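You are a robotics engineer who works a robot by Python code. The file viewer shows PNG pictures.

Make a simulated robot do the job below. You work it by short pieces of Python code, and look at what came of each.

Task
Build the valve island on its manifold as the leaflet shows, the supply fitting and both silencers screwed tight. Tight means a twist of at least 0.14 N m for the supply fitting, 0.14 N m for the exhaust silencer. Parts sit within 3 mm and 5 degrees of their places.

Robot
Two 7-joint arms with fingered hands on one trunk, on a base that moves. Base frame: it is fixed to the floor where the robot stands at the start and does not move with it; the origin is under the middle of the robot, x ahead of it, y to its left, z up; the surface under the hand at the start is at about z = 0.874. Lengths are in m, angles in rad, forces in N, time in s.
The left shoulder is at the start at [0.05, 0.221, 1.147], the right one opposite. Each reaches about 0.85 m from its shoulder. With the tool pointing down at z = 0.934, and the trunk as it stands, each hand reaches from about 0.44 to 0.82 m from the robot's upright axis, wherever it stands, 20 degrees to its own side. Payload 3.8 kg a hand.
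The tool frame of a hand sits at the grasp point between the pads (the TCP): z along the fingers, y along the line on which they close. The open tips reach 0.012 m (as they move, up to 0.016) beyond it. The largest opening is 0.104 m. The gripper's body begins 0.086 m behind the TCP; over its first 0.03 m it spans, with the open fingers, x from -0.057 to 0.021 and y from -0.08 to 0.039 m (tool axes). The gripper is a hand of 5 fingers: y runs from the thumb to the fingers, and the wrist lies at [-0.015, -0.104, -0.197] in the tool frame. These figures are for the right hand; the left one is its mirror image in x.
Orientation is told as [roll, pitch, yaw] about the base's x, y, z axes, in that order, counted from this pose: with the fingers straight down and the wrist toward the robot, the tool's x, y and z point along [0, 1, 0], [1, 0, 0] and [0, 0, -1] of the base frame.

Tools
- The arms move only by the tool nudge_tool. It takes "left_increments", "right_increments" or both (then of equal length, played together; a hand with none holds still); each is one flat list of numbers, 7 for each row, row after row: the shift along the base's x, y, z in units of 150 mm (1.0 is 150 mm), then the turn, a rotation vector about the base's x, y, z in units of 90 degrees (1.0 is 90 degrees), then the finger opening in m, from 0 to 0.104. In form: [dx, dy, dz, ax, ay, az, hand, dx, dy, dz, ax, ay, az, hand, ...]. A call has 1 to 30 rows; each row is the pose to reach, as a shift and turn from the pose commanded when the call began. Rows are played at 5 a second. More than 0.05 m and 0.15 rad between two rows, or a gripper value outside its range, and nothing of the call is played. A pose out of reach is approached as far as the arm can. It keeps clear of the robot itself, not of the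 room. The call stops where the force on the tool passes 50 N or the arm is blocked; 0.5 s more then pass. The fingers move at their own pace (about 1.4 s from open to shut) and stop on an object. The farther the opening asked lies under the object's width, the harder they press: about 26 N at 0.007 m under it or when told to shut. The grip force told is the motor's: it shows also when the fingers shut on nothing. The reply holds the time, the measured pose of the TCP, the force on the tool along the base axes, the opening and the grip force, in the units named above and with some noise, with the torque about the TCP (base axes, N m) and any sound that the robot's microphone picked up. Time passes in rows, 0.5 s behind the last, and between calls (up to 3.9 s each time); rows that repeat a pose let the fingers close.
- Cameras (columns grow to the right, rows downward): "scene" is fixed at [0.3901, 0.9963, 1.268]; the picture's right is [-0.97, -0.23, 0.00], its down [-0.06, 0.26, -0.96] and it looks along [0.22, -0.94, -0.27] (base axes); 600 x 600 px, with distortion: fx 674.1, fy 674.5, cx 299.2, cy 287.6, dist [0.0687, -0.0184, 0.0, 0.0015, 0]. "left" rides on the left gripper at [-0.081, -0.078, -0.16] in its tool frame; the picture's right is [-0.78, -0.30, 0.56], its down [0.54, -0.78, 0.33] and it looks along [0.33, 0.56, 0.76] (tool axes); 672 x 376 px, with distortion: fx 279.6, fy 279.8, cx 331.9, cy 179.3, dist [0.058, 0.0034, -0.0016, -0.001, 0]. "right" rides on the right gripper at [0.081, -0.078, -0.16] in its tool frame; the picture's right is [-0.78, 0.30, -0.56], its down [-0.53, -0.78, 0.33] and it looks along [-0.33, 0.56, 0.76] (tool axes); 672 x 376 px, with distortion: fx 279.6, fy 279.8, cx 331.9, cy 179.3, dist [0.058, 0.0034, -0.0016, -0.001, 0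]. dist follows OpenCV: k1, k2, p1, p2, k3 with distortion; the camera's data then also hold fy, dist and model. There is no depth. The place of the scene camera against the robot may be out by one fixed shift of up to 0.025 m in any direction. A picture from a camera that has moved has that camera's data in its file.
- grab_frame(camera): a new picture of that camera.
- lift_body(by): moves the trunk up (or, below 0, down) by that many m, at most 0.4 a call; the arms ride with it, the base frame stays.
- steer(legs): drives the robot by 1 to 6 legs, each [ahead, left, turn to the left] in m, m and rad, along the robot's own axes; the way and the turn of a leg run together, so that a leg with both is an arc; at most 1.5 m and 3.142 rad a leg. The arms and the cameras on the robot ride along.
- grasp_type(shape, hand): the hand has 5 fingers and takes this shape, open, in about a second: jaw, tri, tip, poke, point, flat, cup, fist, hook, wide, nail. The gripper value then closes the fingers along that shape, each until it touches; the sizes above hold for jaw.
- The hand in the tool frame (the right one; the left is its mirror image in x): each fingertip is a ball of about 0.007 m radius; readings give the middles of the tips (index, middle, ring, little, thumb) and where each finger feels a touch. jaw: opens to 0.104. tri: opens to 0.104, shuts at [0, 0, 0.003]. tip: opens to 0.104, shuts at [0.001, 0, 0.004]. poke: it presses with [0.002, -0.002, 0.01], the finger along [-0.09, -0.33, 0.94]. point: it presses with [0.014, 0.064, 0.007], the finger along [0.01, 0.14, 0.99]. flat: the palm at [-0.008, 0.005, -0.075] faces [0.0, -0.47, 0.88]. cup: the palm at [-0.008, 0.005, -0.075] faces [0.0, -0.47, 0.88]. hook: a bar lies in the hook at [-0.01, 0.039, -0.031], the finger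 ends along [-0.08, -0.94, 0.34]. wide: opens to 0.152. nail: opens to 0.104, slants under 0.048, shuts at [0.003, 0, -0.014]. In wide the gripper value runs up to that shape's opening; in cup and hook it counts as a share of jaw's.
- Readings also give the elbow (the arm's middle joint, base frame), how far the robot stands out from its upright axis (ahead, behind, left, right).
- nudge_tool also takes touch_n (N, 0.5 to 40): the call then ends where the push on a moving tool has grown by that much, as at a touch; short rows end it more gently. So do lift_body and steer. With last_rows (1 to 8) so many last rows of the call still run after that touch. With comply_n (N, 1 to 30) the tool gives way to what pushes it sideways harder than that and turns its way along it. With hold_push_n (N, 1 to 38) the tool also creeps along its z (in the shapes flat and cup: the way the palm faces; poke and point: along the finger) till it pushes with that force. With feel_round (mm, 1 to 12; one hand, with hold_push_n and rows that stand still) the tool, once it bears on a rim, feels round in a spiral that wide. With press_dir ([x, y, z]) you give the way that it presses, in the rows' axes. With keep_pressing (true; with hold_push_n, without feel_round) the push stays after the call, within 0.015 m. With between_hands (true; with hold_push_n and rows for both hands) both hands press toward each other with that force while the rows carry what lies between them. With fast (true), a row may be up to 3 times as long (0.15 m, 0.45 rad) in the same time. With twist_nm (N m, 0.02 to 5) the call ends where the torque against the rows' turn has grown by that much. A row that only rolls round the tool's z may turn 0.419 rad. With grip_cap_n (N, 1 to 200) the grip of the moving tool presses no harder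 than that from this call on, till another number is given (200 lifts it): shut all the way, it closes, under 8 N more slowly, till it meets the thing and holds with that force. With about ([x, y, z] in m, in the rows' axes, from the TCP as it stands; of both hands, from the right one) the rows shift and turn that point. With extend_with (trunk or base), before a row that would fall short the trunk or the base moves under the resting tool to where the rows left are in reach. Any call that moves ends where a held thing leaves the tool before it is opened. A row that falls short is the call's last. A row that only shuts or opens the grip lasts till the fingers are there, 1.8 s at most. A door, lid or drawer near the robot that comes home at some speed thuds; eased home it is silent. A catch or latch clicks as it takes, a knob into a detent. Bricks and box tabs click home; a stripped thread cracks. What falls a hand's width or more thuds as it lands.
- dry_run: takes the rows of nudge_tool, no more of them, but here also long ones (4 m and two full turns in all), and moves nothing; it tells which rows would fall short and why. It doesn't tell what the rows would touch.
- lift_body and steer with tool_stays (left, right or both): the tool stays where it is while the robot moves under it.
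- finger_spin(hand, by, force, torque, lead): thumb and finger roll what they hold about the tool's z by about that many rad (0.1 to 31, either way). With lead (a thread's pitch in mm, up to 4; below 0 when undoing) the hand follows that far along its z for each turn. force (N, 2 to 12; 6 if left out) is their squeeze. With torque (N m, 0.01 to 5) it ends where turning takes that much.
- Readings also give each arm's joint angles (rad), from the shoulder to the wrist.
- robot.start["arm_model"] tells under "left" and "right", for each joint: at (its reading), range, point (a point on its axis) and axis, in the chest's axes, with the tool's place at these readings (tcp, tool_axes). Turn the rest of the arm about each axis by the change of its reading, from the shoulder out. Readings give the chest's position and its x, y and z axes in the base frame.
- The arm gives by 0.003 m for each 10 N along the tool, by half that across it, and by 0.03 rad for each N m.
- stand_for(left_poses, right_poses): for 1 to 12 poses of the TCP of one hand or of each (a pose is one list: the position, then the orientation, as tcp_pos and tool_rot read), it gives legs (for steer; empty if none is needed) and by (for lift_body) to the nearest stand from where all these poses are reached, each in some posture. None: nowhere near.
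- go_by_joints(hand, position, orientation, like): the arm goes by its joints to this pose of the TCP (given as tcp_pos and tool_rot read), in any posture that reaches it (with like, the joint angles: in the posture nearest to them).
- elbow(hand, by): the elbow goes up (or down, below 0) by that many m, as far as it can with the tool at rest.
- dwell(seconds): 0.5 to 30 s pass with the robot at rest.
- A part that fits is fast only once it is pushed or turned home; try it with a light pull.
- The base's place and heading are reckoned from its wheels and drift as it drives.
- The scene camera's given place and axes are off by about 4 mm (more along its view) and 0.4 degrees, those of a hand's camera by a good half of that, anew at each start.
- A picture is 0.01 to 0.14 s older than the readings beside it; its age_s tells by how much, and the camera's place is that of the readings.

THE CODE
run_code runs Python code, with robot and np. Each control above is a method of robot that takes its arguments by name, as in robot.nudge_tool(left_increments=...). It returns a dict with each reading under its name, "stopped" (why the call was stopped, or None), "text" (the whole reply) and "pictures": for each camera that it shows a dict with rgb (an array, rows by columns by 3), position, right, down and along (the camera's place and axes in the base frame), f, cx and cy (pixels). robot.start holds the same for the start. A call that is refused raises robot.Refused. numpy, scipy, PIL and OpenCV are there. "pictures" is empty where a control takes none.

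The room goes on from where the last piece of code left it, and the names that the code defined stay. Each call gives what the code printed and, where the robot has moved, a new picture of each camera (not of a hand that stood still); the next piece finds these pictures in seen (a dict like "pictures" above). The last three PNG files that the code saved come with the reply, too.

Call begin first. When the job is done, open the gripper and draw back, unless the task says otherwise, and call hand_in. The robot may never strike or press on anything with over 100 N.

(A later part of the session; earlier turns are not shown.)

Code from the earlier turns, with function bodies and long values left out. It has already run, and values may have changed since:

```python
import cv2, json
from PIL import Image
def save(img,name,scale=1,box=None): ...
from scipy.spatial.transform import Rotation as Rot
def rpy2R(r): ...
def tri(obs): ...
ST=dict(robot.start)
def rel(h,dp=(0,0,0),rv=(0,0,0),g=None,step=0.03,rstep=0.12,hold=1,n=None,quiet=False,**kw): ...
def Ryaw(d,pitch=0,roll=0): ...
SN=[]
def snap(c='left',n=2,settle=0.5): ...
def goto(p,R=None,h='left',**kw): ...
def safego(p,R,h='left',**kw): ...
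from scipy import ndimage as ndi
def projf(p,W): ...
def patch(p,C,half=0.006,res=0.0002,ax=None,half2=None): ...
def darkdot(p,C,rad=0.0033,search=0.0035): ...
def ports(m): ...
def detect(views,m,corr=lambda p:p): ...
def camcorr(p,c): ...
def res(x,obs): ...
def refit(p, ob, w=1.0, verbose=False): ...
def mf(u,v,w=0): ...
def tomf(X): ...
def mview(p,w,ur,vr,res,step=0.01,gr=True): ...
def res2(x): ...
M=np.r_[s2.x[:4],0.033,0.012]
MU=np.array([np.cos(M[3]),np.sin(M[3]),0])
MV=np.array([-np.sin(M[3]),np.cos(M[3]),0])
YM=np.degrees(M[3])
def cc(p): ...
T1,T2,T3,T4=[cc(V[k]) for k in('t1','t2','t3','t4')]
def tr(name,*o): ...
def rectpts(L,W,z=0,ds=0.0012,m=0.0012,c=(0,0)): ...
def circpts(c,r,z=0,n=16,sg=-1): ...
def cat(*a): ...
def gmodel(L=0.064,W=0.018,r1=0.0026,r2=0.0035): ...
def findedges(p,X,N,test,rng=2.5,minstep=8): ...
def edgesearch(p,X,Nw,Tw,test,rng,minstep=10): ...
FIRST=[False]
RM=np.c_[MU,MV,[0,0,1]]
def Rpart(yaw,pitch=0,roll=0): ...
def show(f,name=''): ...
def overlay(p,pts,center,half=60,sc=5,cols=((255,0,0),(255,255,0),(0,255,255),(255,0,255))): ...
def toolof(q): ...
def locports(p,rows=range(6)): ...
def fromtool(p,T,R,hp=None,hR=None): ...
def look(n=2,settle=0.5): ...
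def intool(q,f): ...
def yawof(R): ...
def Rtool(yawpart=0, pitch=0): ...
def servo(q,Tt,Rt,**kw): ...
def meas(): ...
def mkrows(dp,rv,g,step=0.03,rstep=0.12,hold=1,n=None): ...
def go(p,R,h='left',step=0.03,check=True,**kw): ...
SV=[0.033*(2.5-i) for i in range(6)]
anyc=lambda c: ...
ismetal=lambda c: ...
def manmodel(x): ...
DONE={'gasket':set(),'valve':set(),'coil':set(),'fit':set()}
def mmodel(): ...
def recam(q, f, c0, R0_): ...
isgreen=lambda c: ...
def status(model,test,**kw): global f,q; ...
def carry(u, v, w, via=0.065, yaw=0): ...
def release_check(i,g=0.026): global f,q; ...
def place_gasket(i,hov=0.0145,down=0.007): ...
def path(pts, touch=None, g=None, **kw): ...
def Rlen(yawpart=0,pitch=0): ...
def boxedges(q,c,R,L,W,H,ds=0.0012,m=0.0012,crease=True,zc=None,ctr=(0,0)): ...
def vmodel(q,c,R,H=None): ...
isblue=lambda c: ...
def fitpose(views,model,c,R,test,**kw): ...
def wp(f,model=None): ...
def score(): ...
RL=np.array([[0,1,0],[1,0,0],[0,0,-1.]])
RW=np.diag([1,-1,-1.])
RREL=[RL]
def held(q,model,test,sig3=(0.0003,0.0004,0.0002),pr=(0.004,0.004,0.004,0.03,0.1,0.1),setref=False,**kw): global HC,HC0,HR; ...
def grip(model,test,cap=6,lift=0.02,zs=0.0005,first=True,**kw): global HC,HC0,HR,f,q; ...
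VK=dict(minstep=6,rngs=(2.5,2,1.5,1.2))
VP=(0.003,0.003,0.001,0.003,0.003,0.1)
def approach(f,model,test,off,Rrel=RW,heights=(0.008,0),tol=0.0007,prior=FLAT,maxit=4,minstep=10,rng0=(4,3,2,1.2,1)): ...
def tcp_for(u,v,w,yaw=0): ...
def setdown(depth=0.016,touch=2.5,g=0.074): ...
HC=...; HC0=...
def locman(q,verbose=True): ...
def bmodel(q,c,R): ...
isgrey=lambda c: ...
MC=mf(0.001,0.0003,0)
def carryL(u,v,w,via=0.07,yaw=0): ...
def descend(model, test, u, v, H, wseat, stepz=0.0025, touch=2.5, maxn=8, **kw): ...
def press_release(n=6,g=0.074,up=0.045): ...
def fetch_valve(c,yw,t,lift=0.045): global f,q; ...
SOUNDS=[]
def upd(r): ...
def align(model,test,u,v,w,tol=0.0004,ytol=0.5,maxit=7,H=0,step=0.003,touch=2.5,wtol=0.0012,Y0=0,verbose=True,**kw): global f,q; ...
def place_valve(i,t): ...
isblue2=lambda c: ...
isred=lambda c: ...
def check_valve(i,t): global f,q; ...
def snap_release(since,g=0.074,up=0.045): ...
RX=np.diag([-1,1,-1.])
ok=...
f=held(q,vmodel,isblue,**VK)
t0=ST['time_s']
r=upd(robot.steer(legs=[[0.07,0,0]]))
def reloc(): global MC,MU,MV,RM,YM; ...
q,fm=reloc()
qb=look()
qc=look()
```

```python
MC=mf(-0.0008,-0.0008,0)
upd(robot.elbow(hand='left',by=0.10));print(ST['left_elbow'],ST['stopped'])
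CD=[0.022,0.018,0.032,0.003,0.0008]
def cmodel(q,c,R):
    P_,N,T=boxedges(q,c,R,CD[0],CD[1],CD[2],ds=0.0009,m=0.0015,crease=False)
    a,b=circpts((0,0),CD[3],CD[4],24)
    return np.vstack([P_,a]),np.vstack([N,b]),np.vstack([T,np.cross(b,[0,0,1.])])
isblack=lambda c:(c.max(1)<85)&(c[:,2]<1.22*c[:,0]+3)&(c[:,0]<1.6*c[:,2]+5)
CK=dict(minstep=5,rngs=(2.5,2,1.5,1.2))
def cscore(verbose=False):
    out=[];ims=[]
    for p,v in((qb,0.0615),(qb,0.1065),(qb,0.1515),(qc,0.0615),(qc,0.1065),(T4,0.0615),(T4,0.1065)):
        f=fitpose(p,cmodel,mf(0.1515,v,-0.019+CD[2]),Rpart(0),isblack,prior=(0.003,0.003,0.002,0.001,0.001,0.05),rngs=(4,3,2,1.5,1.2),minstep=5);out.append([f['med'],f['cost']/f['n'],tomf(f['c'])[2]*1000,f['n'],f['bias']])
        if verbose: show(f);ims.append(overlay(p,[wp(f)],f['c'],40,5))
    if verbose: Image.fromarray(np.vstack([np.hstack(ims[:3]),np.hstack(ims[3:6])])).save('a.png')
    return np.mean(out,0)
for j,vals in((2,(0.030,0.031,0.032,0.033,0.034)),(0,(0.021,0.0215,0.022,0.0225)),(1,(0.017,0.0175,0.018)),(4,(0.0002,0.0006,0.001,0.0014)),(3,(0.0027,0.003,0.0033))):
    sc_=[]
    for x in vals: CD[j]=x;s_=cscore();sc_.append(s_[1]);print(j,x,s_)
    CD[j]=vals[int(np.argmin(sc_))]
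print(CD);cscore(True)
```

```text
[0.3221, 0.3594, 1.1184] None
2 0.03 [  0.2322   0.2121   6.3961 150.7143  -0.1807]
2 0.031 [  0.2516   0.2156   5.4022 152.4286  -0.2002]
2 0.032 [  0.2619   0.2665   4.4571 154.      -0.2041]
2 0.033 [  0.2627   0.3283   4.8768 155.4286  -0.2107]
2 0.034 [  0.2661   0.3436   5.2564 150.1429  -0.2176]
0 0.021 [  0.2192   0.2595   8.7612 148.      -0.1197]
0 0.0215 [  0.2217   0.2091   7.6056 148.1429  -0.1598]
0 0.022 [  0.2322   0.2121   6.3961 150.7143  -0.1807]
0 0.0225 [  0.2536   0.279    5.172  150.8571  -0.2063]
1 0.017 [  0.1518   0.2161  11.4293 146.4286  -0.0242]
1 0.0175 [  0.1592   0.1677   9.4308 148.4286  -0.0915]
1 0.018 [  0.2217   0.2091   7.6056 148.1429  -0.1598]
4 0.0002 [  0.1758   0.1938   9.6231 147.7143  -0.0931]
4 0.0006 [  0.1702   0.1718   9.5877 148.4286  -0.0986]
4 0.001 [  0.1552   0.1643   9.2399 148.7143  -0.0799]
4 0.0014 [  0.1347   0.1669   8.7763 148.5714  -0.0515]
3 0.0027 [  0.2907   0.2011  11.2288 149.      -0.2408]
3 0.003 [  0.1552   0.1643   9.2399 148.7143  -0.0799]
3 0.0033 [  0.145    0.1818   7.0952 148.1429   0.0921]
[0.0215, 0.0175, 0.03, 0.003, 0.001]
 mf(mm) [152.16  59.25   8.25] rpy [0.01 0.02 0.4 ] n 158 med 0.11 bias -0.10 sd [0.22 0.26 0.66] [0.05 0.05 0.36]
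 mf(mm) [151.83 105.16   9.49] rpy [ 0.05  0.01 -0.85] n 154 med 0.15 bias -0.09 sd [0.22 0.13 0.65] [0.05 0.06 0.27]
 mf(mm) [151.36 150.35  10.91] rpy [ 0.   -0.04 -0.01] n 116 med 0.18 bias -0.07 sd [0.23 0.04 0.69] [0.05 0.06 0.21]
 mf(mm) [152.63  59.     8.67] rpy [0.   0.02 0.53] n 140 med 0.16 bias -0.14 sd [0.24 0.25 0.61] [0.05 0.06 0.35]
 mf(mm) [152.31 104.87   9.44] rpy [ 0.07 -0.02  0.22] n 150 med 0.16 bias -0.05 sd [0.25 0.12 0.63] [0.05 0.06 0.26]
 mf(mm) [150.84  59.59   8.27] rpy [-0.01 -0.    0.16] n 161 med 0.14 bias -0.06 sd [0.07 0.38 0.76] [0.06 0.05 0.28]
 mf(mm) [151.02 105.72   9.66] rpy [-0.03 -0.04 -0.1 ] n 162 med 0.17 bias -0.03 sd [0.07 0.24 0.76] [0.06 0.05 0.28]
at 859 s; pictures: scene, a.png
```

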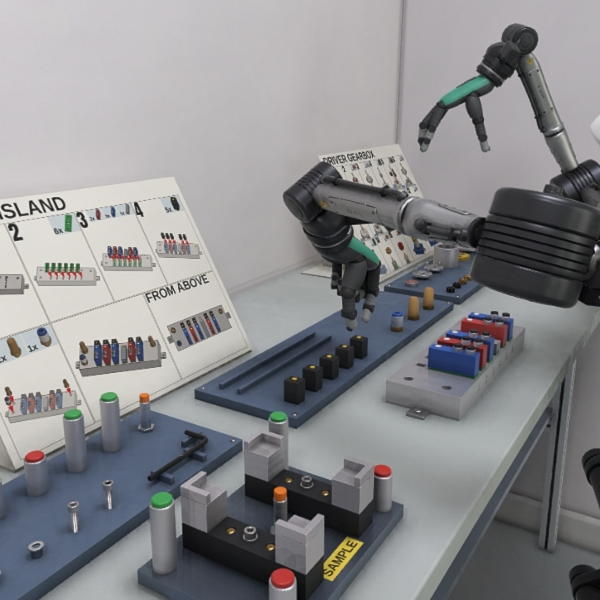

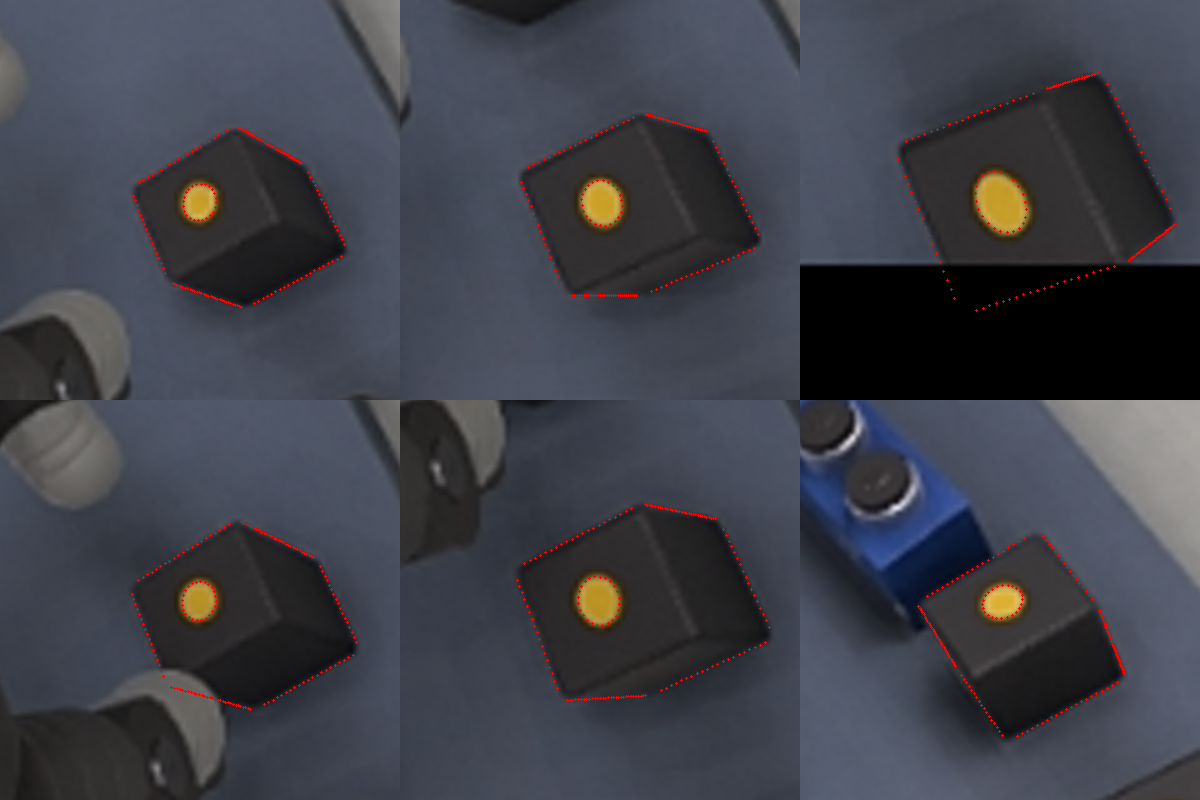

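```python
def avgcam(p):
    Tc,Rc_=toolof(cc(p));Ts=np.array(p['st']['left_tcp_pos']);Rs=rpy2R(p['st']['left_tool_rot'])
    return fromtool(p,(Tc+Ts)/2,Rot.from_matrix(np.array([Rc_,Rs])).mean().as_matrix())
def ydot(p,X,rad=9):
    uv=projf(p,np.array(X));x,y=np.round(uv).astype(int)
    if not(rad+4<x<672-rad-4 and rad+4<y<376-rad-4) or (X-p['position'])@p['along']<0.05: return None
    s=p['rgb'][y-rad-3:y+rad+4,x-rad-3:x+rad+4].astype(float);yel=(s[...,0]+s[...,1])/2-s[...,2]
    if yel.max()<70: return None
    w=np.clip((yel/yel.max()-0.25)/0.5,0,1)
    if w[0].sum()+w[-1].sum()+w[:,0].sum()+w[:,-1].sum()>0: return None
    cy,cx=ndi.center_of_mass(w);return np.array([x-rad-3+cx,y-rad-3+cy])
MC0=np.array(M[:3])
for v in(0.0615,0.1065,0.1515,0.1965,0.2415):
    X=MC0+RM@np.array([0.1515,v,0.012]);ob=[]
    for p in SN:
        if p['cam']=='left' and 'st' in p and p['st']['time_s']<506:
            q_=avgcam(p);u=ydot(q_,X)
            if u is not None: ob.append((q_,u))
    for it in range(2):
        X,e=tri(ob);ob=[o for o,ee in zip(ob,e) if ee<2.0]
    print(v,len(ob),(RM.T@(X-MC0)*1000).round(2),np.median(e))
```

```text
0.0615 52 [151.52  60.15  12.4 ] 0.8
0.1065 44 [151.43 105.11  12.35] 0.8
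0.1515 38 [151.43 150.12  12.11] 0.9
0.1965 24 [151.47 195.1   12.02] 0.8
0.2415 23 [151.37 240.37  12.42] 1.0
at 859 s; pictures: none, as the robot has not moved
```

```python
CD[:]=[0.0212,0.0172,0.0294,0.003,0.0013];print(cscore())
RREL[0]=RW;CP=(0.002,0.002,0.0007,0.002,0.002,0.03);CTOP=0.0109
def fetch_coil(v,lift=0.03):
    global q,f
    t0=tomf(ST['left_tcp_pos'])
    if t0[2]<0.06 and abs(t0[0]-0.1514)>0.01: rel('left',(0,0,0.075-t0[2]),quiet=True)
    if abs(t0[0]-0.1514)>0.01 or abs(t0[1]-v)>0.01: go(mf(0.1514,v,0.07),Rtool(0),g=0.027)
    go(mf(0.1514,v,0.034),Rtool(0),g=0.027)
    q,f,ok=approach(dict(c=mf(0.1514,v,CTOP),R=Rpart(0)),cmodel,isblack,(0.0,0,-0.0025),heights=(0.017,0),prior=CP,minstep=5,tol=0.0008)
    Image.fromarray(overlay(q,[wp(f)],f['c'],70,6)).save('b.png')
    return ok and grip(cmodel,isblack,cap=7,lift=lift,first=False,**CK)
print(fetch_coil(0.0601))
sc=snap('scene',6,0);c=projf(sc,np.array(ST['left_tcp_pos'])).astype(int);save(sc['rgb'],'c.png',8,(c[0]-50,c[1]-35,c[0]+50,c[1]+65))
```

```text
[  0.1188   0.1603  11.3713 146.       0.0018]
 mf(mm) [151.82  59.51  11.19] rpy [0.03 0.06 0.39] n 134 med 0.08 bias -0.04 sd [0.19 0.2  0.47] [0.1  0.1  0.35]
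  servo d(mm) [-1.67 -0.37 -9.4 ] rot [-0.33  0.12  0.68]
  servo d(mm) [ 1.27 -0.48  0.13] rot [ 0.4  -0.03 -0.14]
  servo d(mm) [ -0.5   -0.34 -16.58] rot [-0.28  0.17 -0.34]
  servo d(mm) [0.86 0.51 0.06] rot [ 0.16  0.08 -0.66]
  part in tool [-0.47  0.28 -2.1 ] n 144 None
left t 868.9 pos [0.524  0.0484 0.9012] rot [  -0.06   -0.06 -108.92] F [0.3, -0.5, 0.0] T [-0.01, 0.0, 0.01] gap 0.0144 gf 7.1 stop None
  touch [[-0.0002, 0.0082, 0.0038], None, None, None, [-0.0002, -0.0094, 0.0032]]
  in hand [-0.3   0.45 -1.83] [ 0.86  0.4  -1.55] n 134 med 0.08
  in hand [-0.27  0.49 -1.79] [ 0.91  0.45 -1.55] n 132 med 0.08
  F [-0.33, -0.26, -0.04] 0.0144 6.5
left t 871.6 pos [0.5236 0.0482 0.9324] rot [  -0.06   -0.06 -108.92] F [-0.8, -0.7, -1.3] T [0.0, -0.02, 0.01] gap 0.0144 gf 6.7 stop None
  in hand [-0.77  0.61 -2.1 ] [ 1.49  0.64 -0.26] n 124 med 0.12
  touch [[-0.0009, 0.0096, 0.004], None, None, None, [-0.0011, -0.0093, 0.0033]] 0.0144 [0.0, 0.06, -0.38]
True
at 872 s; pictures: scene, left, b.png, a.png, c.png
```

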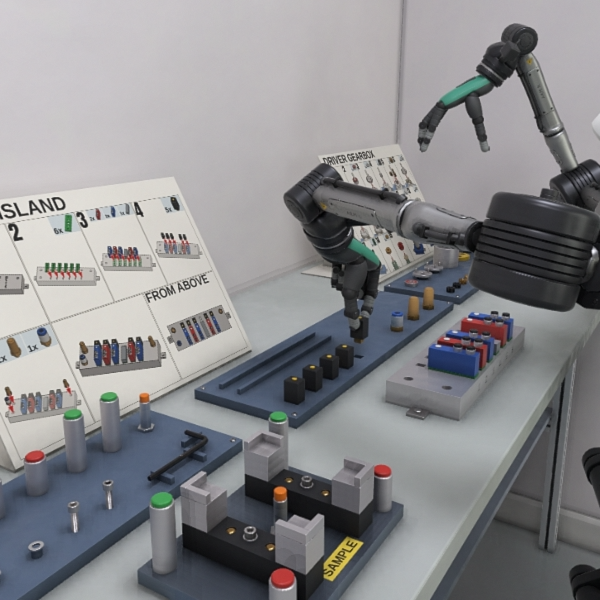

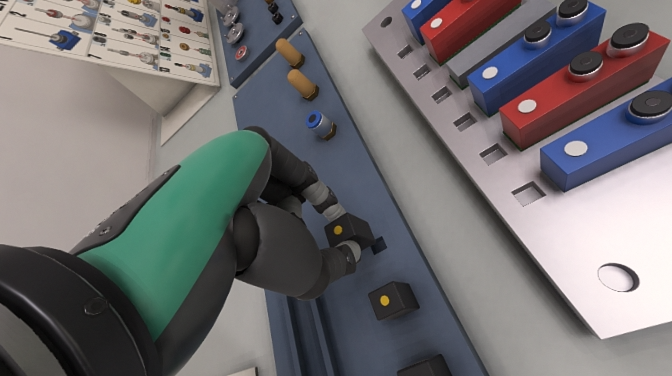

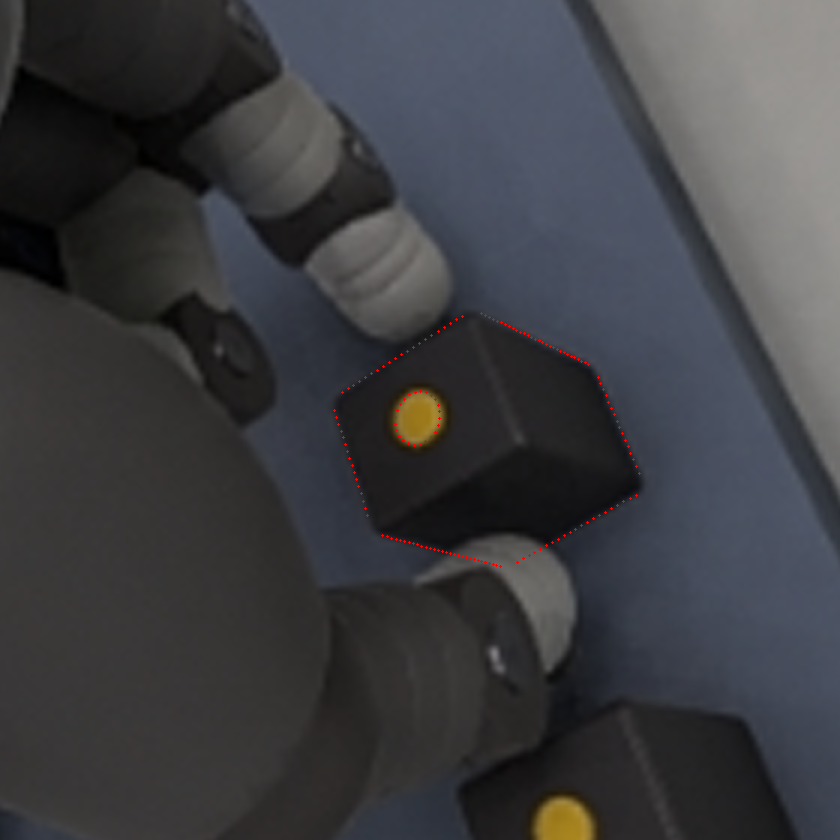

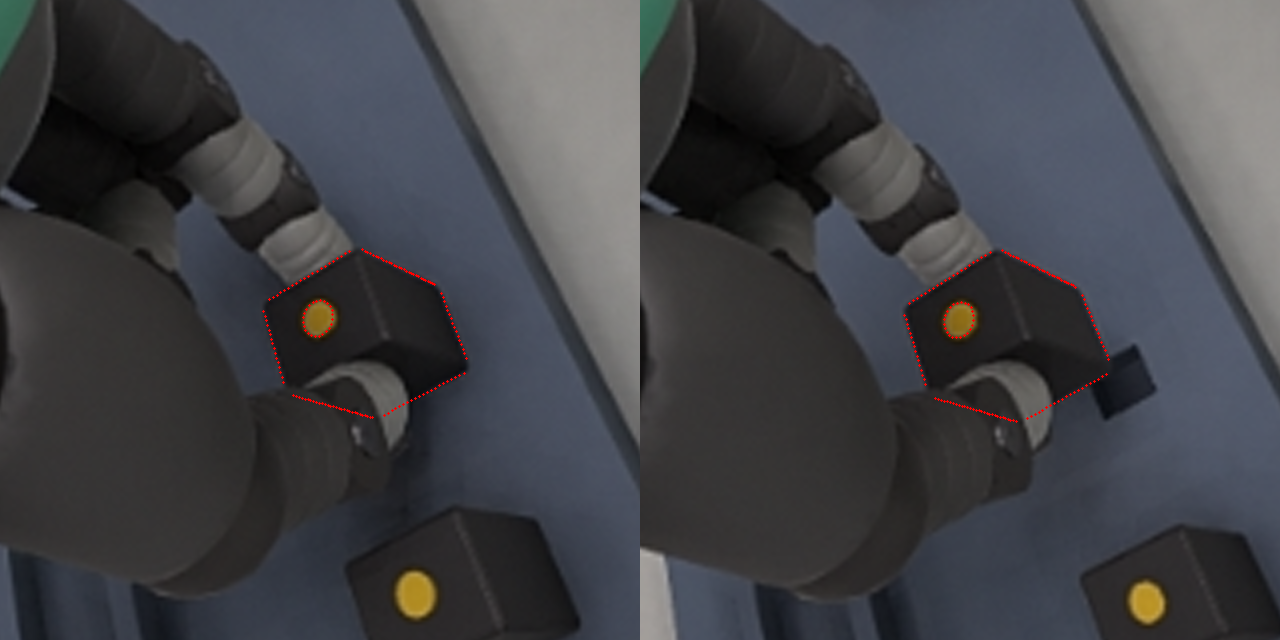

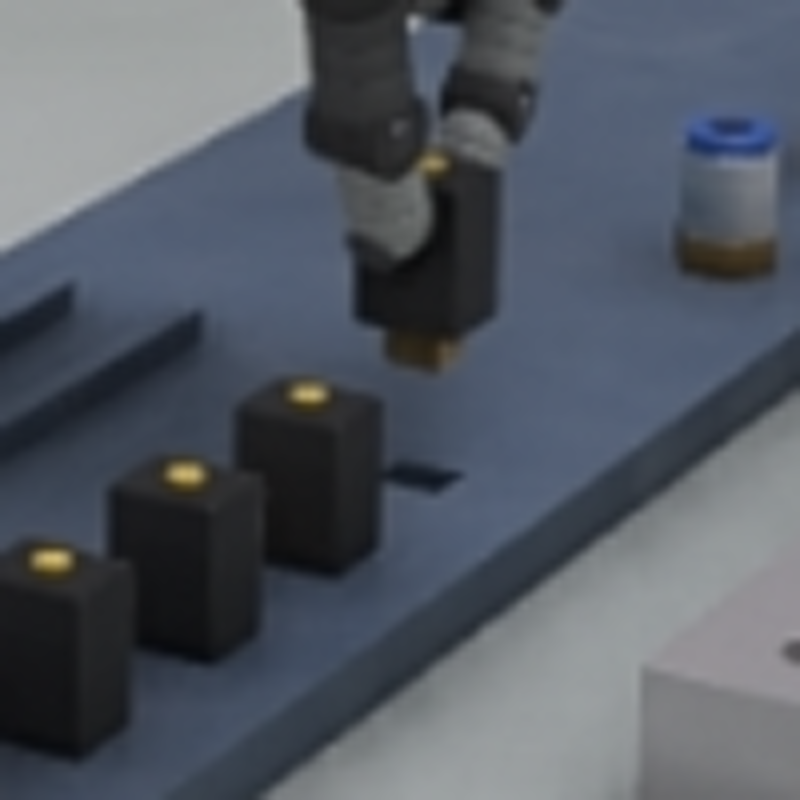

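```python
SU=0.04463;CH=0.0297;PL=0.007
def carry_coil(i):
    t=tomf(ST['left_tcp_pos']);rel('left',(0,0,0.075-t[2]),step=0.012,quiet=True)
    Tt,Rt=tcp_for(SU+0.004,SV[i],0.055)
    go([Tt[0],Tt[1],MC[2]+0.075],Rt,step=0.02);go(Tt,Rt,step=0.012)
    T,R=toolof(look())
    return align(cmodel,isblack,SU+0.0015,SV[i],0.047,tol=0.0012,ytol=1.5,H=CH+PL,**CK)
print(carry_coil(5))
print(align(cmodel,isblack,SU,SV[5],CH+PL+0.0025,tol=0.0003,ytol=0.8,H=CH+PL,**CK),q['man']['sd'][:3]*1000)
Image.fromarray(overlay(q,[wp(f),MC+mmodel()[0]@RM.T],f['c'],110,5)).save('b.png')
sc=snap('scene',6,0);c=projf(sc,np.array(ST['left_tcp_pos'])).astype(int);save(sc['rgb'],'c.png',8,(c[0]-50,c[1]-35,c[0]+50,c[1]+65))
```

```text
in hand [-0.73  0.67 -2.09] [1.65 0.6  0.2 ] n 123 med 0.09
   part at [ 47.55 -82.37  52.45] err [-1.03 -1.17 -5.45] rpy [ 1.63  0.62 -0.01] F [-0.3, -0.08, -0.27] man n 175 0.10
  in hand [-0.79  0.65 -2.1 ] [1.45 0.13 0.43] n 108 med 0.09
   part at [ 45.87 -83.62  47.54] err [ 0.36  0.22 -0.54] rpy [1.41 0.15 0.23] F [0.1, 0.03, -0.31] man n 172 0.09
True
  in hand [-0.77  0.68 -2.09] [1.52 0.22 0.31] n 104 med 0.10
   part at [ 45.95 -83.66  47.51] err [-1.14  0.2  -8.31] rpy [1.5  0.28 0.12] F [-0.05, 0.37, -0.57] man n 173 0.09
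  in hand [-0.65 -0.28 -2.  ] [ 0.7  -0.34  1.17] n 95 med 0.07
   part at [ 45.83 -82.56  38.61] err [-1.42 -0.34  0.59] rpy [ 0.61 -0.35  0.99] F [-0.19, 0.15, -0.59] man n 154 0.09
  in hand [-0.71 -0.25 -2.  ] [ 1.21 -1.07  1.45] n 93 med 0.10
   part at [ 44.31 -82.51  40.48] err [-0.32 -0.7  -1.28] rpy [ 1.09 -1.01  0.45] F [0.01, -0.16, -0.16] man n 157 0.09
  in hand [-0.73 -0.23 -2.  ] [ 1.33 -1.33  1.84] n 91 med 0.10
   part at [ 43.68 -83.12  38.98] err [ 0.13 -0.16  0.22] rpy [ 1.21 -1.29  0.32] F [-0.28, 0.06, -0.49] man n 161 0.11
True [0.0309 0.0371 0.0871]
at 885 s; pictures: scene, left, b.png, c.png
```

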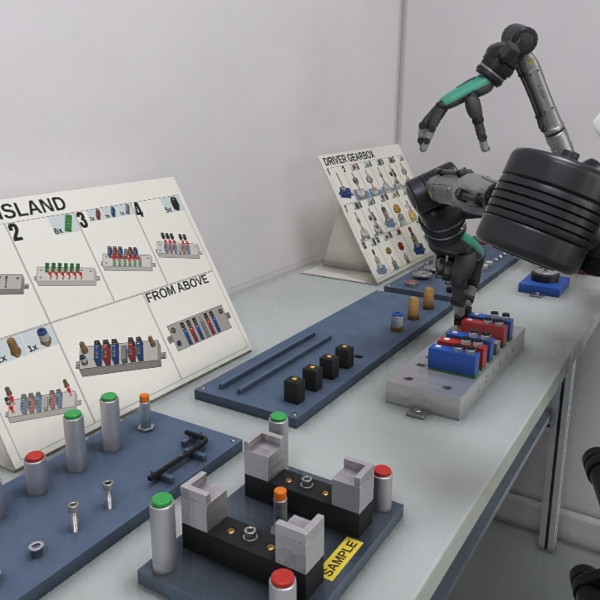

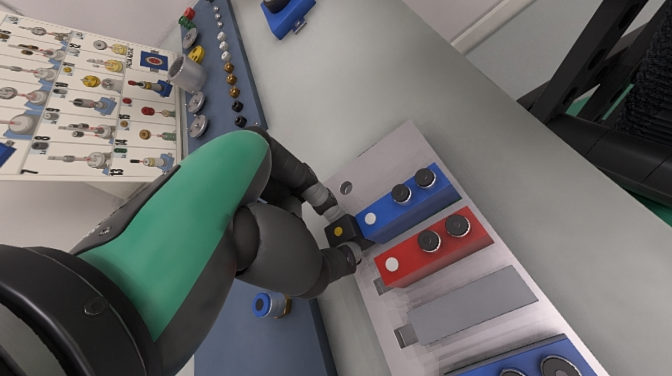

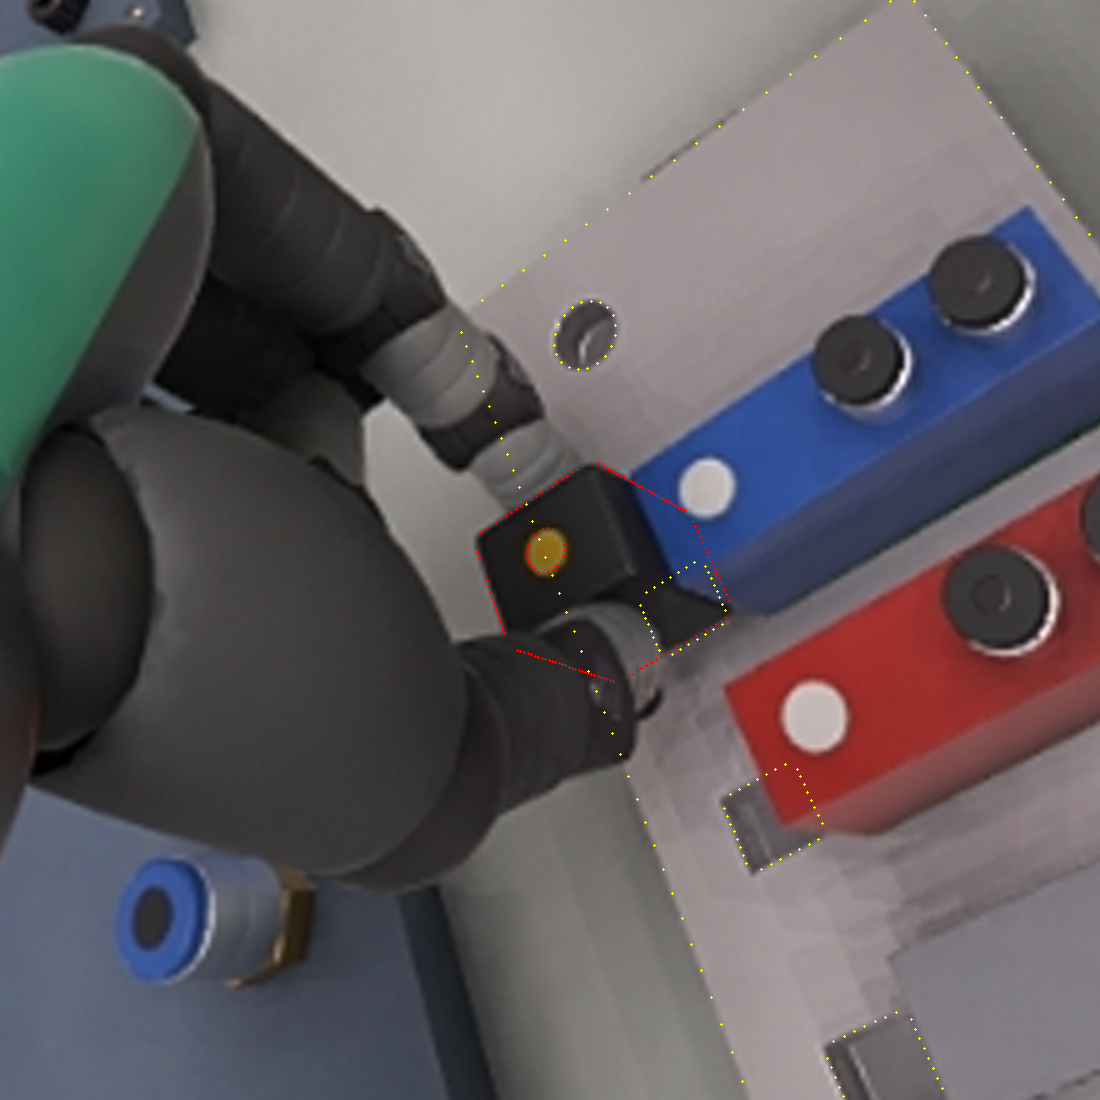

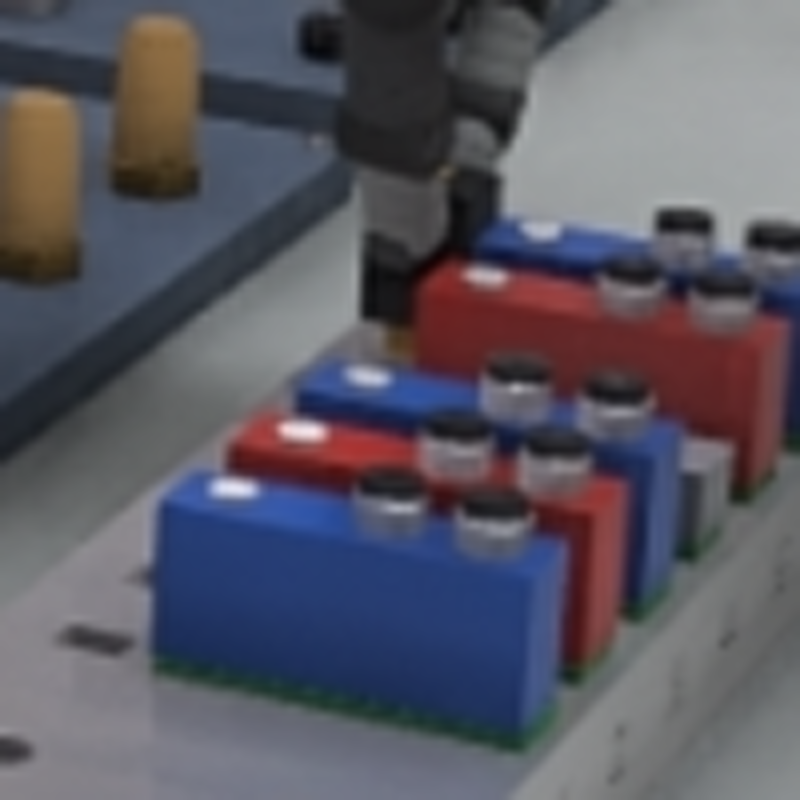

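```python
q=locman(look(6),False)
T,R=toolof(q);ims=[]
for pit in(0.4,-1.3):
    HRt=RW@Rot.from_euler('xyz',[1.4,pit,1.0],degrees=True).as_matrix()
    ff=fitpose(q,cmodel,T+R@HC,R@HRt,isblack,prior=(0.003,0.003,0.003,0.05,0.0005,0.05),extra=lambda c1,R1:(R.T@(c1-T)-HC0)/np.array([0.0003,0.001,0.0002]),**CK);show(ff);print(ff['cost'],intool(q,ff)[0]*1000,tomf(ff['c']-ff['R'][:,2]*(CH+PL))*1000)
    q3=dict(q);q3['rgb']=(255*(q['rgb']/255.)**0.55).astype(np.uint8)
    ok,e,n=ff['E'][0];im=overlay(q3,[wp(ff)[ok]],ff['c']-ff['R'][:,2]*0.015,34,10);ims.append(im)
Image.fromarray(np.hstack(ims)).save('a.png')
```

```text
mf(mm) [ 43.74 -82.94  39.14] rpy [ 0.76  0.43 -0.66] n 84 med 0.07 bias -0.03 sd [0.1  0.12 0.18] [0.24 0.03 0.43]
8.420647517768252 [-0.6702 -0.344  -2.1016] [ 43.4681 -82.453    2.4476]
 mf(mm) [ 43.63 -82.97  39.12] rpy [ 0.99 -1.28 -0.09] n 85 med 0.14 bias -0.04 sd [0.1  0.12 0.18] [0.28 0.03 0.47]
15.670077477433727 [-0.7735 -0.3167 -2.0827] [ 44.4546 -82.3327   2.4393]
at 886 s; pictures: scene, a.png
```

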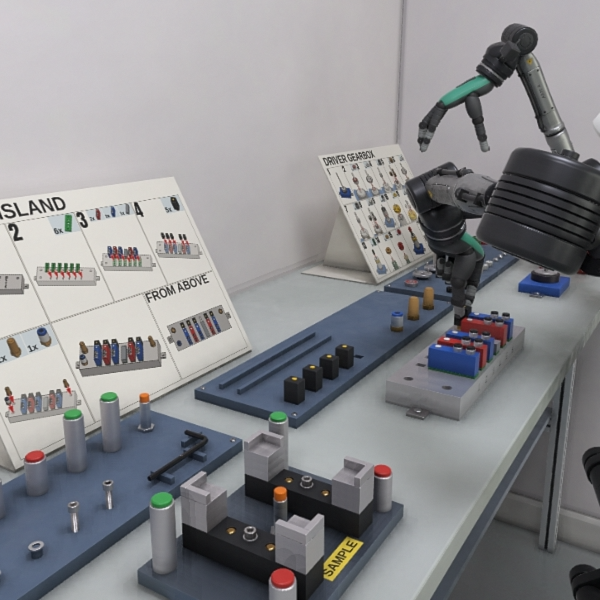

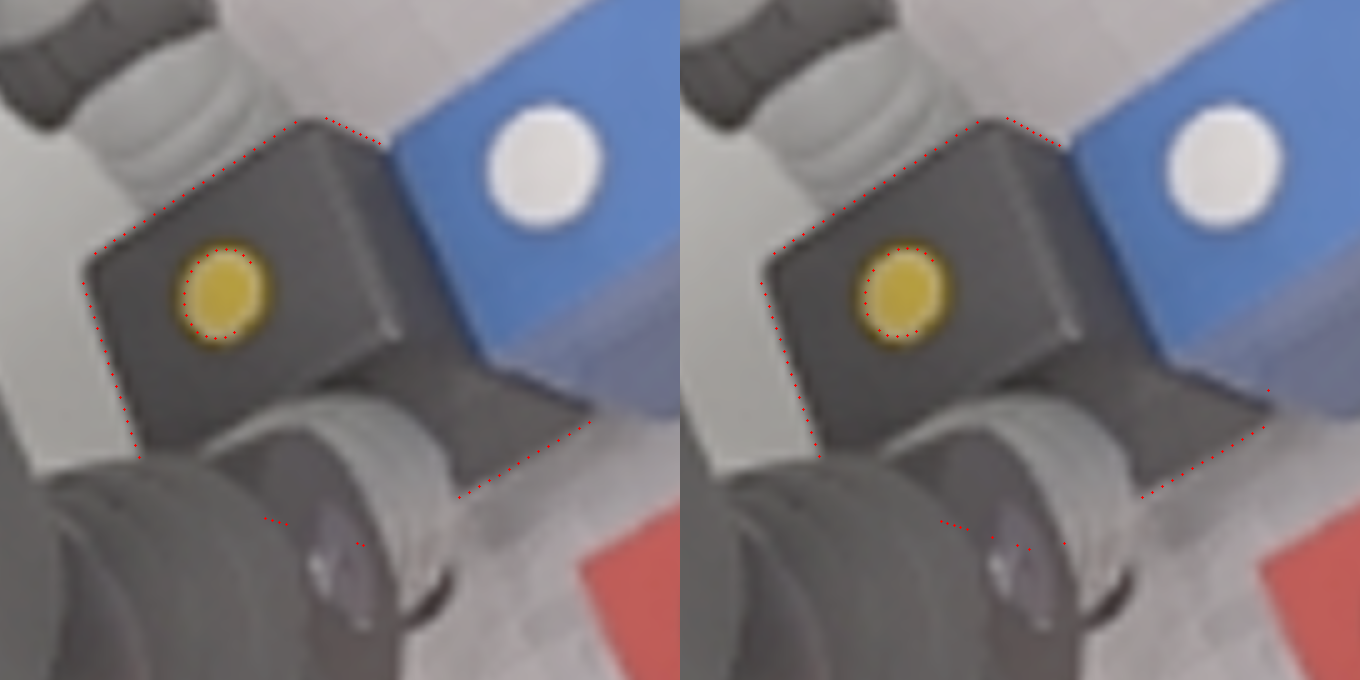

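```python
def hidden(q,X,pad=0.0008):
    o=tomf(q['position']);Y=tomf(X);hid=np.zeros(len(X),bool)
    boxes=[((-0.032,SV[i]-0.009,0),(0.032,SV[i]+0.009,0.017 if i==3 else 0.0304)) for i in DONE['valve']]+[((SU-0.011,SV[i]-0.009,0),(SU+0.011,SV[i]+0.009,0.030)) for i in DONE['coil']]
    d=o-Y
    for lo,hi in boxes:
        lo=np.array(lo)-pad;hi=np.array(hi)+pad
        t1=(lo-Y)/d;t2=(hi-Y)/d;tn=np.minimum(t1,t2).max(1);tf=np.maximum(t1,t2).min(1)
        hid|=(tf>np.maximum(tn,0))&(tn<1)
    return hid
THUMB=np.array([(200,300),(290,240),(325,247),(338,240),(352,238),(362,246),(366,262),(360,290),(300,320)],np.float32)
def cmodelh(q,c,R):
    P_,N,T=cmodel(q,c,R);X=c+P_@R.T;uv=projf(q,X)
    k=~hidden(q,X)&np.array([cv2.pointPolygonTest(THUMB,(float(a),float(b)),False)<0 for a,b in uv])
    return P_[k],N[k],T[k]
_mm=mmodel
def locman(q,verbose=True):
    o_=FIRST[0];FIRST[0]=False
    T,R=toolof(q);Pm,Nm=mmodel();k=~hidden(q,MC+Pm@RM.T,0.001);Pm,Nm=Pm[k],Nm[k];o=tomf(T);o[2]=0;c0=MC+RM@o
    f=fitpose(q,(Pm-o,Nm),c0,RM,ismetal,prior=(0.0012,0.0012,0.0012,0.003,0.003,0.003),rngs=(3.5,2.5,1.5,1,1),minstep=7,sig=0.25)
    q2=recam(q,f,c0,RM);q2['man']=f;FIRST[0]=o_
    if verbose: print('  man: shift',(RM.T@(f['c']-c0)*1000).round(2),'n',f['n'],'med %.2f'%f['med'],'sd',(f['sd'][:3]*1000).round(2))
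    return q2
HR=RW@Rot.from_euler('xyz',[0.9,0.45,0.3],degrees=True).as_matrix()
CK2=dict(CK,pr=(0.004,0.004,0.004,0.03,0.001,0.05),sig3=(0.0003,0.001,0.0002))
print(align(cmodelh,isblack,SU,SV[5],CH+PL+0.0022,tol=0.0003,ytol=0.9,H=CH+PL,**CK2),q['man']['sd'][:3]*1000)
Image.fromarray(overlay(q,[wp(f),THUMB[:0]@np.zeros((2,3))+f['c']][:1],f['c'],50,8)).save('b.png')
```

```text
in hand [-0.67 -0.34 -2.11] [1.01 0.44 0.86] n 72 med 0.06
   part at [ 43.73 -82.91  39.14] err [ 1.19 -0.14 -0.24] rpy [ 0.85  0.45 -0.65] F [0.21, -0.15, -0.25] man n 153 0.11
  in hand [-0.32 -0.15 -2.14] [ 1.09  0.46 -0.55] n 76 med 0.06
   part at [ 45.24 -82.59  39.7 ] err [-0.34 -0.5  -0.8 ] rpy [ 0.92  0.45 -1.53] F [-0.06, -0.24, -0.2] man n 146 0.09
  in hand [-0.35 -0.15 -2.18] [ 1.63  0.45 -0.45] n 70 med 0.07
   part at [ 44.3  -83.51  37.96] err [0.66 0.05 0.94] rpy [ 1.5   0.52 -0.12] F [0.09, -0.17, -0.52] man n 144 0.09
  in hand [-0.3  -0.14 -2.13] [ 0.96  0.44 -0.39] n 78 med 0.07
   part at [ 45.85 -85.    39.44] err [-0.89  1.97 -0.54] rpy [ 0.81  0.51 -0.07] F [-0.19, 0.05, -0.16] man n 152 0.07
  in hand [-0.34 -0.16 -2.17] [ 1.13  0.45 -0.62] n 71 med 0.06
   part at [ 44.07 -82.38  38.51] err [ 0.92 -0.74  0.39] rpy [0.97 0.55 0.21] F [-0.44, 0.06, -0.43] man n 144 0.09
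  in hand [-0.33 -0.13 -2.18] [ 1.99  0.44 -0.62] n 73 med 0.07
   part at [ 45.27 -83.22  39.63] err [-0.25 -0.51 -0.73] rpy [ 1.92  0.63 -0.29] F [0.09, -0.08, -0.47] man n 151 0.08
  in hand [-0.63 -0.37 -2.13] [0.63 0.42 0.19] n 76 med 0.07
   part at [ 45.59 -82.96  38.7 ] err [-0.86 -0.03  0.2 ] rpy [0.78 0.14 1.02] F [0.47, 0.08, -0.41] man n 147 0.10
  in hand [-0.67 -0.34 -2.13] [0.87 0.42 0.52] n 72 med 0.10
   part at [ 44.32 -83.3   38.57] err [0.42 0.17 0.33] rpy [0.99 0.16 0.52] F [-0.24, -0.05, -0.24] man n 144 0.08
False [0.031  0.0357 0.0843]
at 896 s; pictures: scene, left, b.png
```

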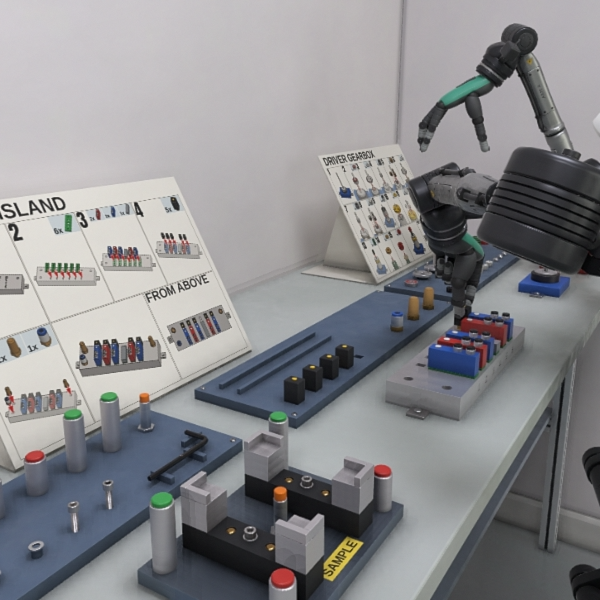

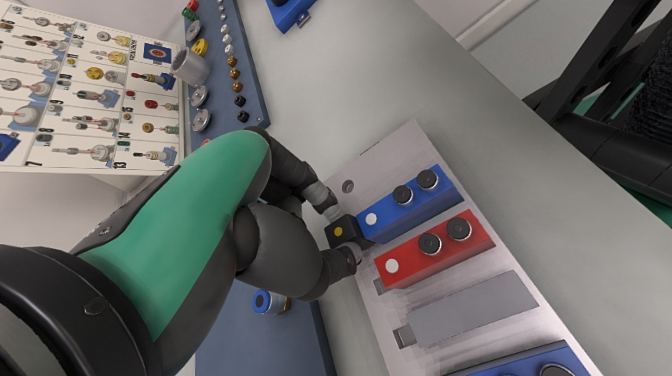

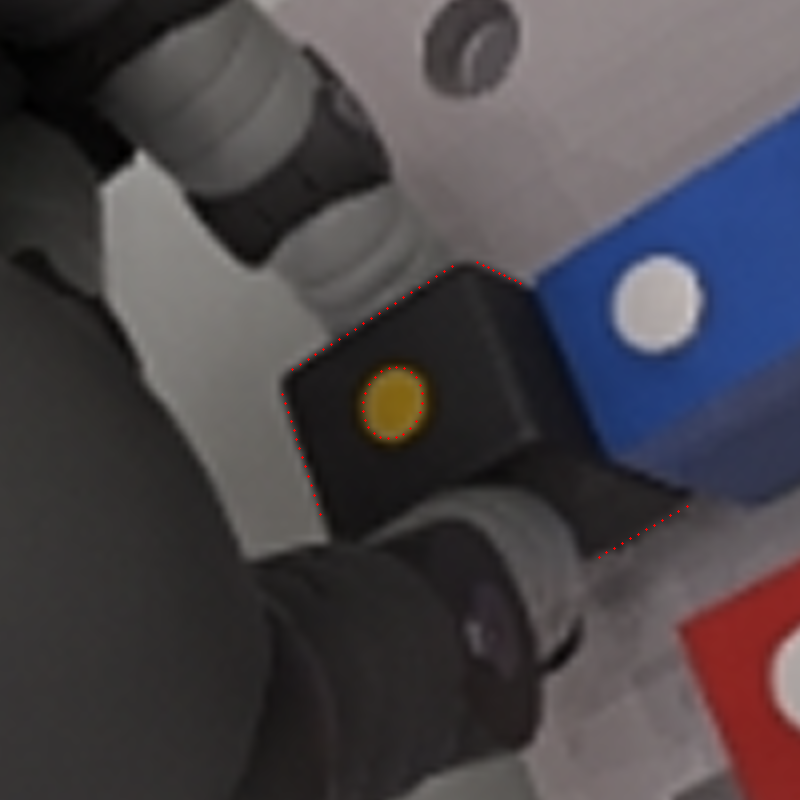

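```python
def cstat():
    status(cmodelh,isblack,**CK2);b=tomf(f['c']-f['R'][:,2]*(CH+PL));print('     plug end',(b*1000).round(2));return b
r=path([(0.0004,0.0002,-0.0006),(0.0004,0.0002,-0.0015),(0.0004,0.0002,-0.0025),(0.0004,0.0002,-0.0035),(0.0004,0.0002,-0.0045),(0.0004,0.0002,-0.0045)],touch=1.5)
b=cstat()
Image.fromarray(overlay(q,[wp(f)],f['c'],50,8)).save('b.png')
```

```text
in hand [-0.6  -0.27 -2.16] [-0.08  0.42  0.08] n 73 med 0.05
   part at [ 45.1  -82.87  34.48] rpy [0.08 0.19 0.1 ] tcp [ 45.7  -83.13  32.32] F [0.14, -0.09, 0.84] [[-0.0007, 0.0076, 0.0039], None, None, None, [-0.0014, -0.0103, 0.0027]]
     plug end [ 44.98 -82.82  -2.22]
at 898 s; pictures: scene, left, b.png
```

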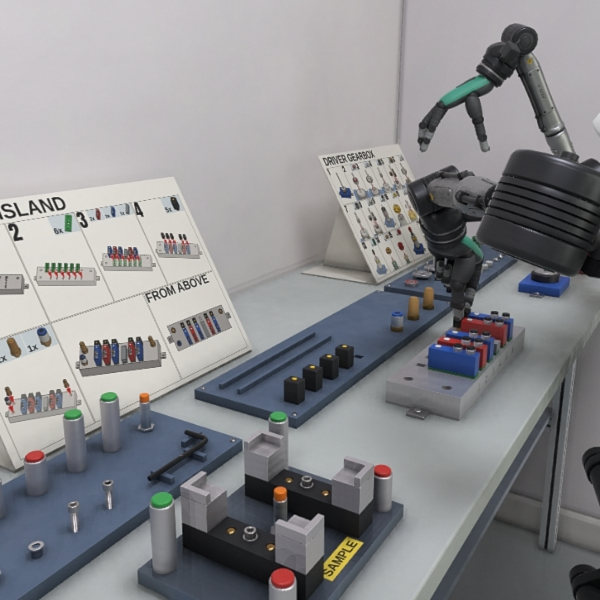

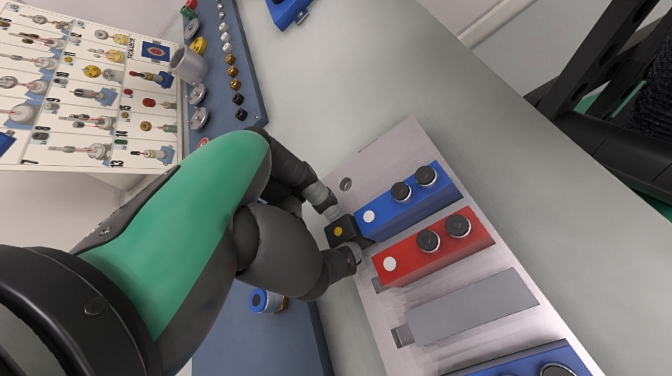

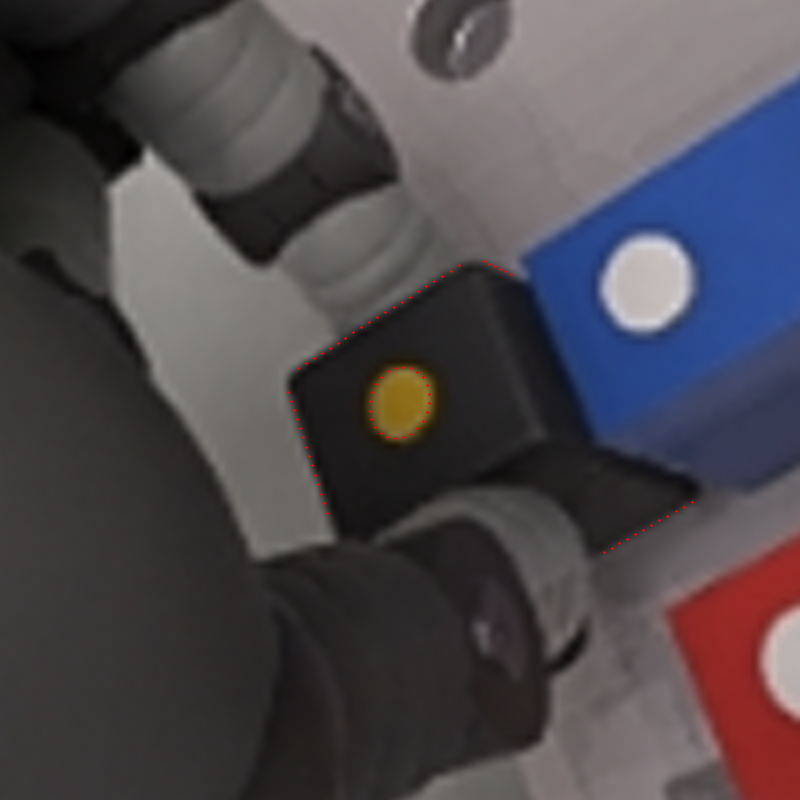

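```python
r=path([(-0.0002,0.0002,-0.001),(-0.0002,0.0002,-0.002),(-0.0002,0.0002,-0.003),(-0.0002,0.0002,-0.003)],touch=2.5)
b=cstat()
```

```text
in hand [-0.69 -0.3  -2.13] [-0.32  0.42 -0.17] n 66 med 0.07
   part at [ 44.65 -82.8   31.05] rpy [-0.17  0.16 -0.15] tcp [ 45.35 -83.1   28.93] F [0.42, 0.06, -0.12] [[-0.0006, 0.0089, 0.0038], None, None, None, [-0.0011, -0.0101, 0.0029]]
     plug end [ 44.55 -82.91  -5.65]
at 899 s; pictures: scene, left
```

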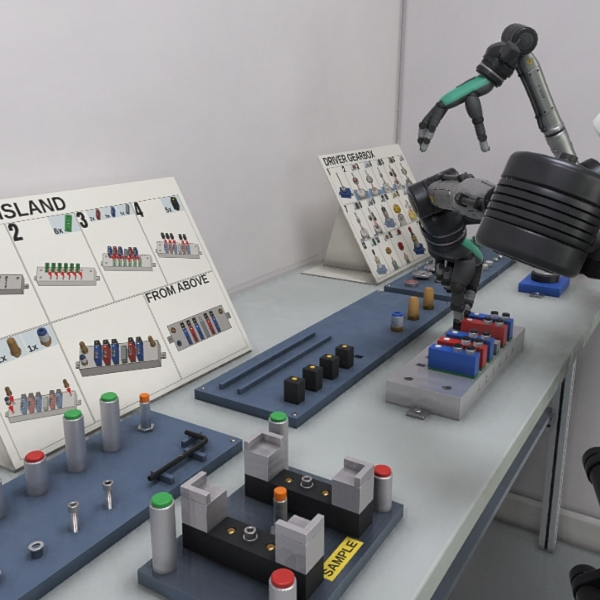

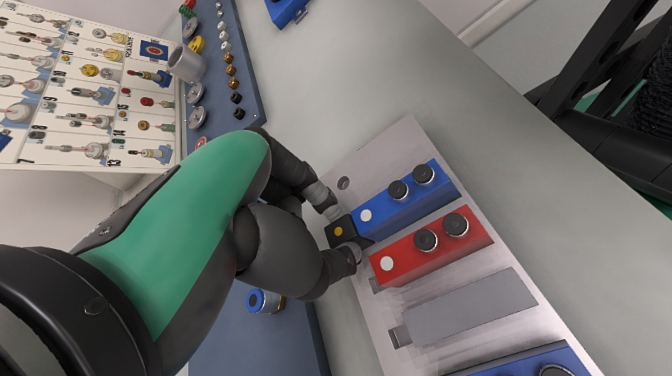

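```python
t0=ST['time_s']
r=rel('left',hold=6,hold_push_n=6);b=cstat()
print(SOUNDS[-1],t0)
```

```text
**  heard: snap t 901.0
left t 901.0 pos [ 0.3755 -0.0542  0.9177] rot [   0.34    0.11 -108.8 ] F [1.7, -0.5, 5.0] T [0.01, 0.02, 0.02] gap 0.017 gf 6.9 stop None
  in hand [ 0.62  0.23 -2.47] [ 0.33  0.41 -0.06] n 63 med 0.06
   part at [ 46.13 -83.76  27.37] rpy [0.43 0.06 0.04] tcp [ 45.52 -83.53  24.9 ] F [1.25, 0.13, 4.95] [[-0.002, 0.0076, 0.0027], None, None, None, [0.0005, -0.0108, 0.0014]]
     plug end [ 46.09 -83.49  -9.33]
(901.0, 'heard: snap') 899.5
at 902 s; pictures: scene, left
```

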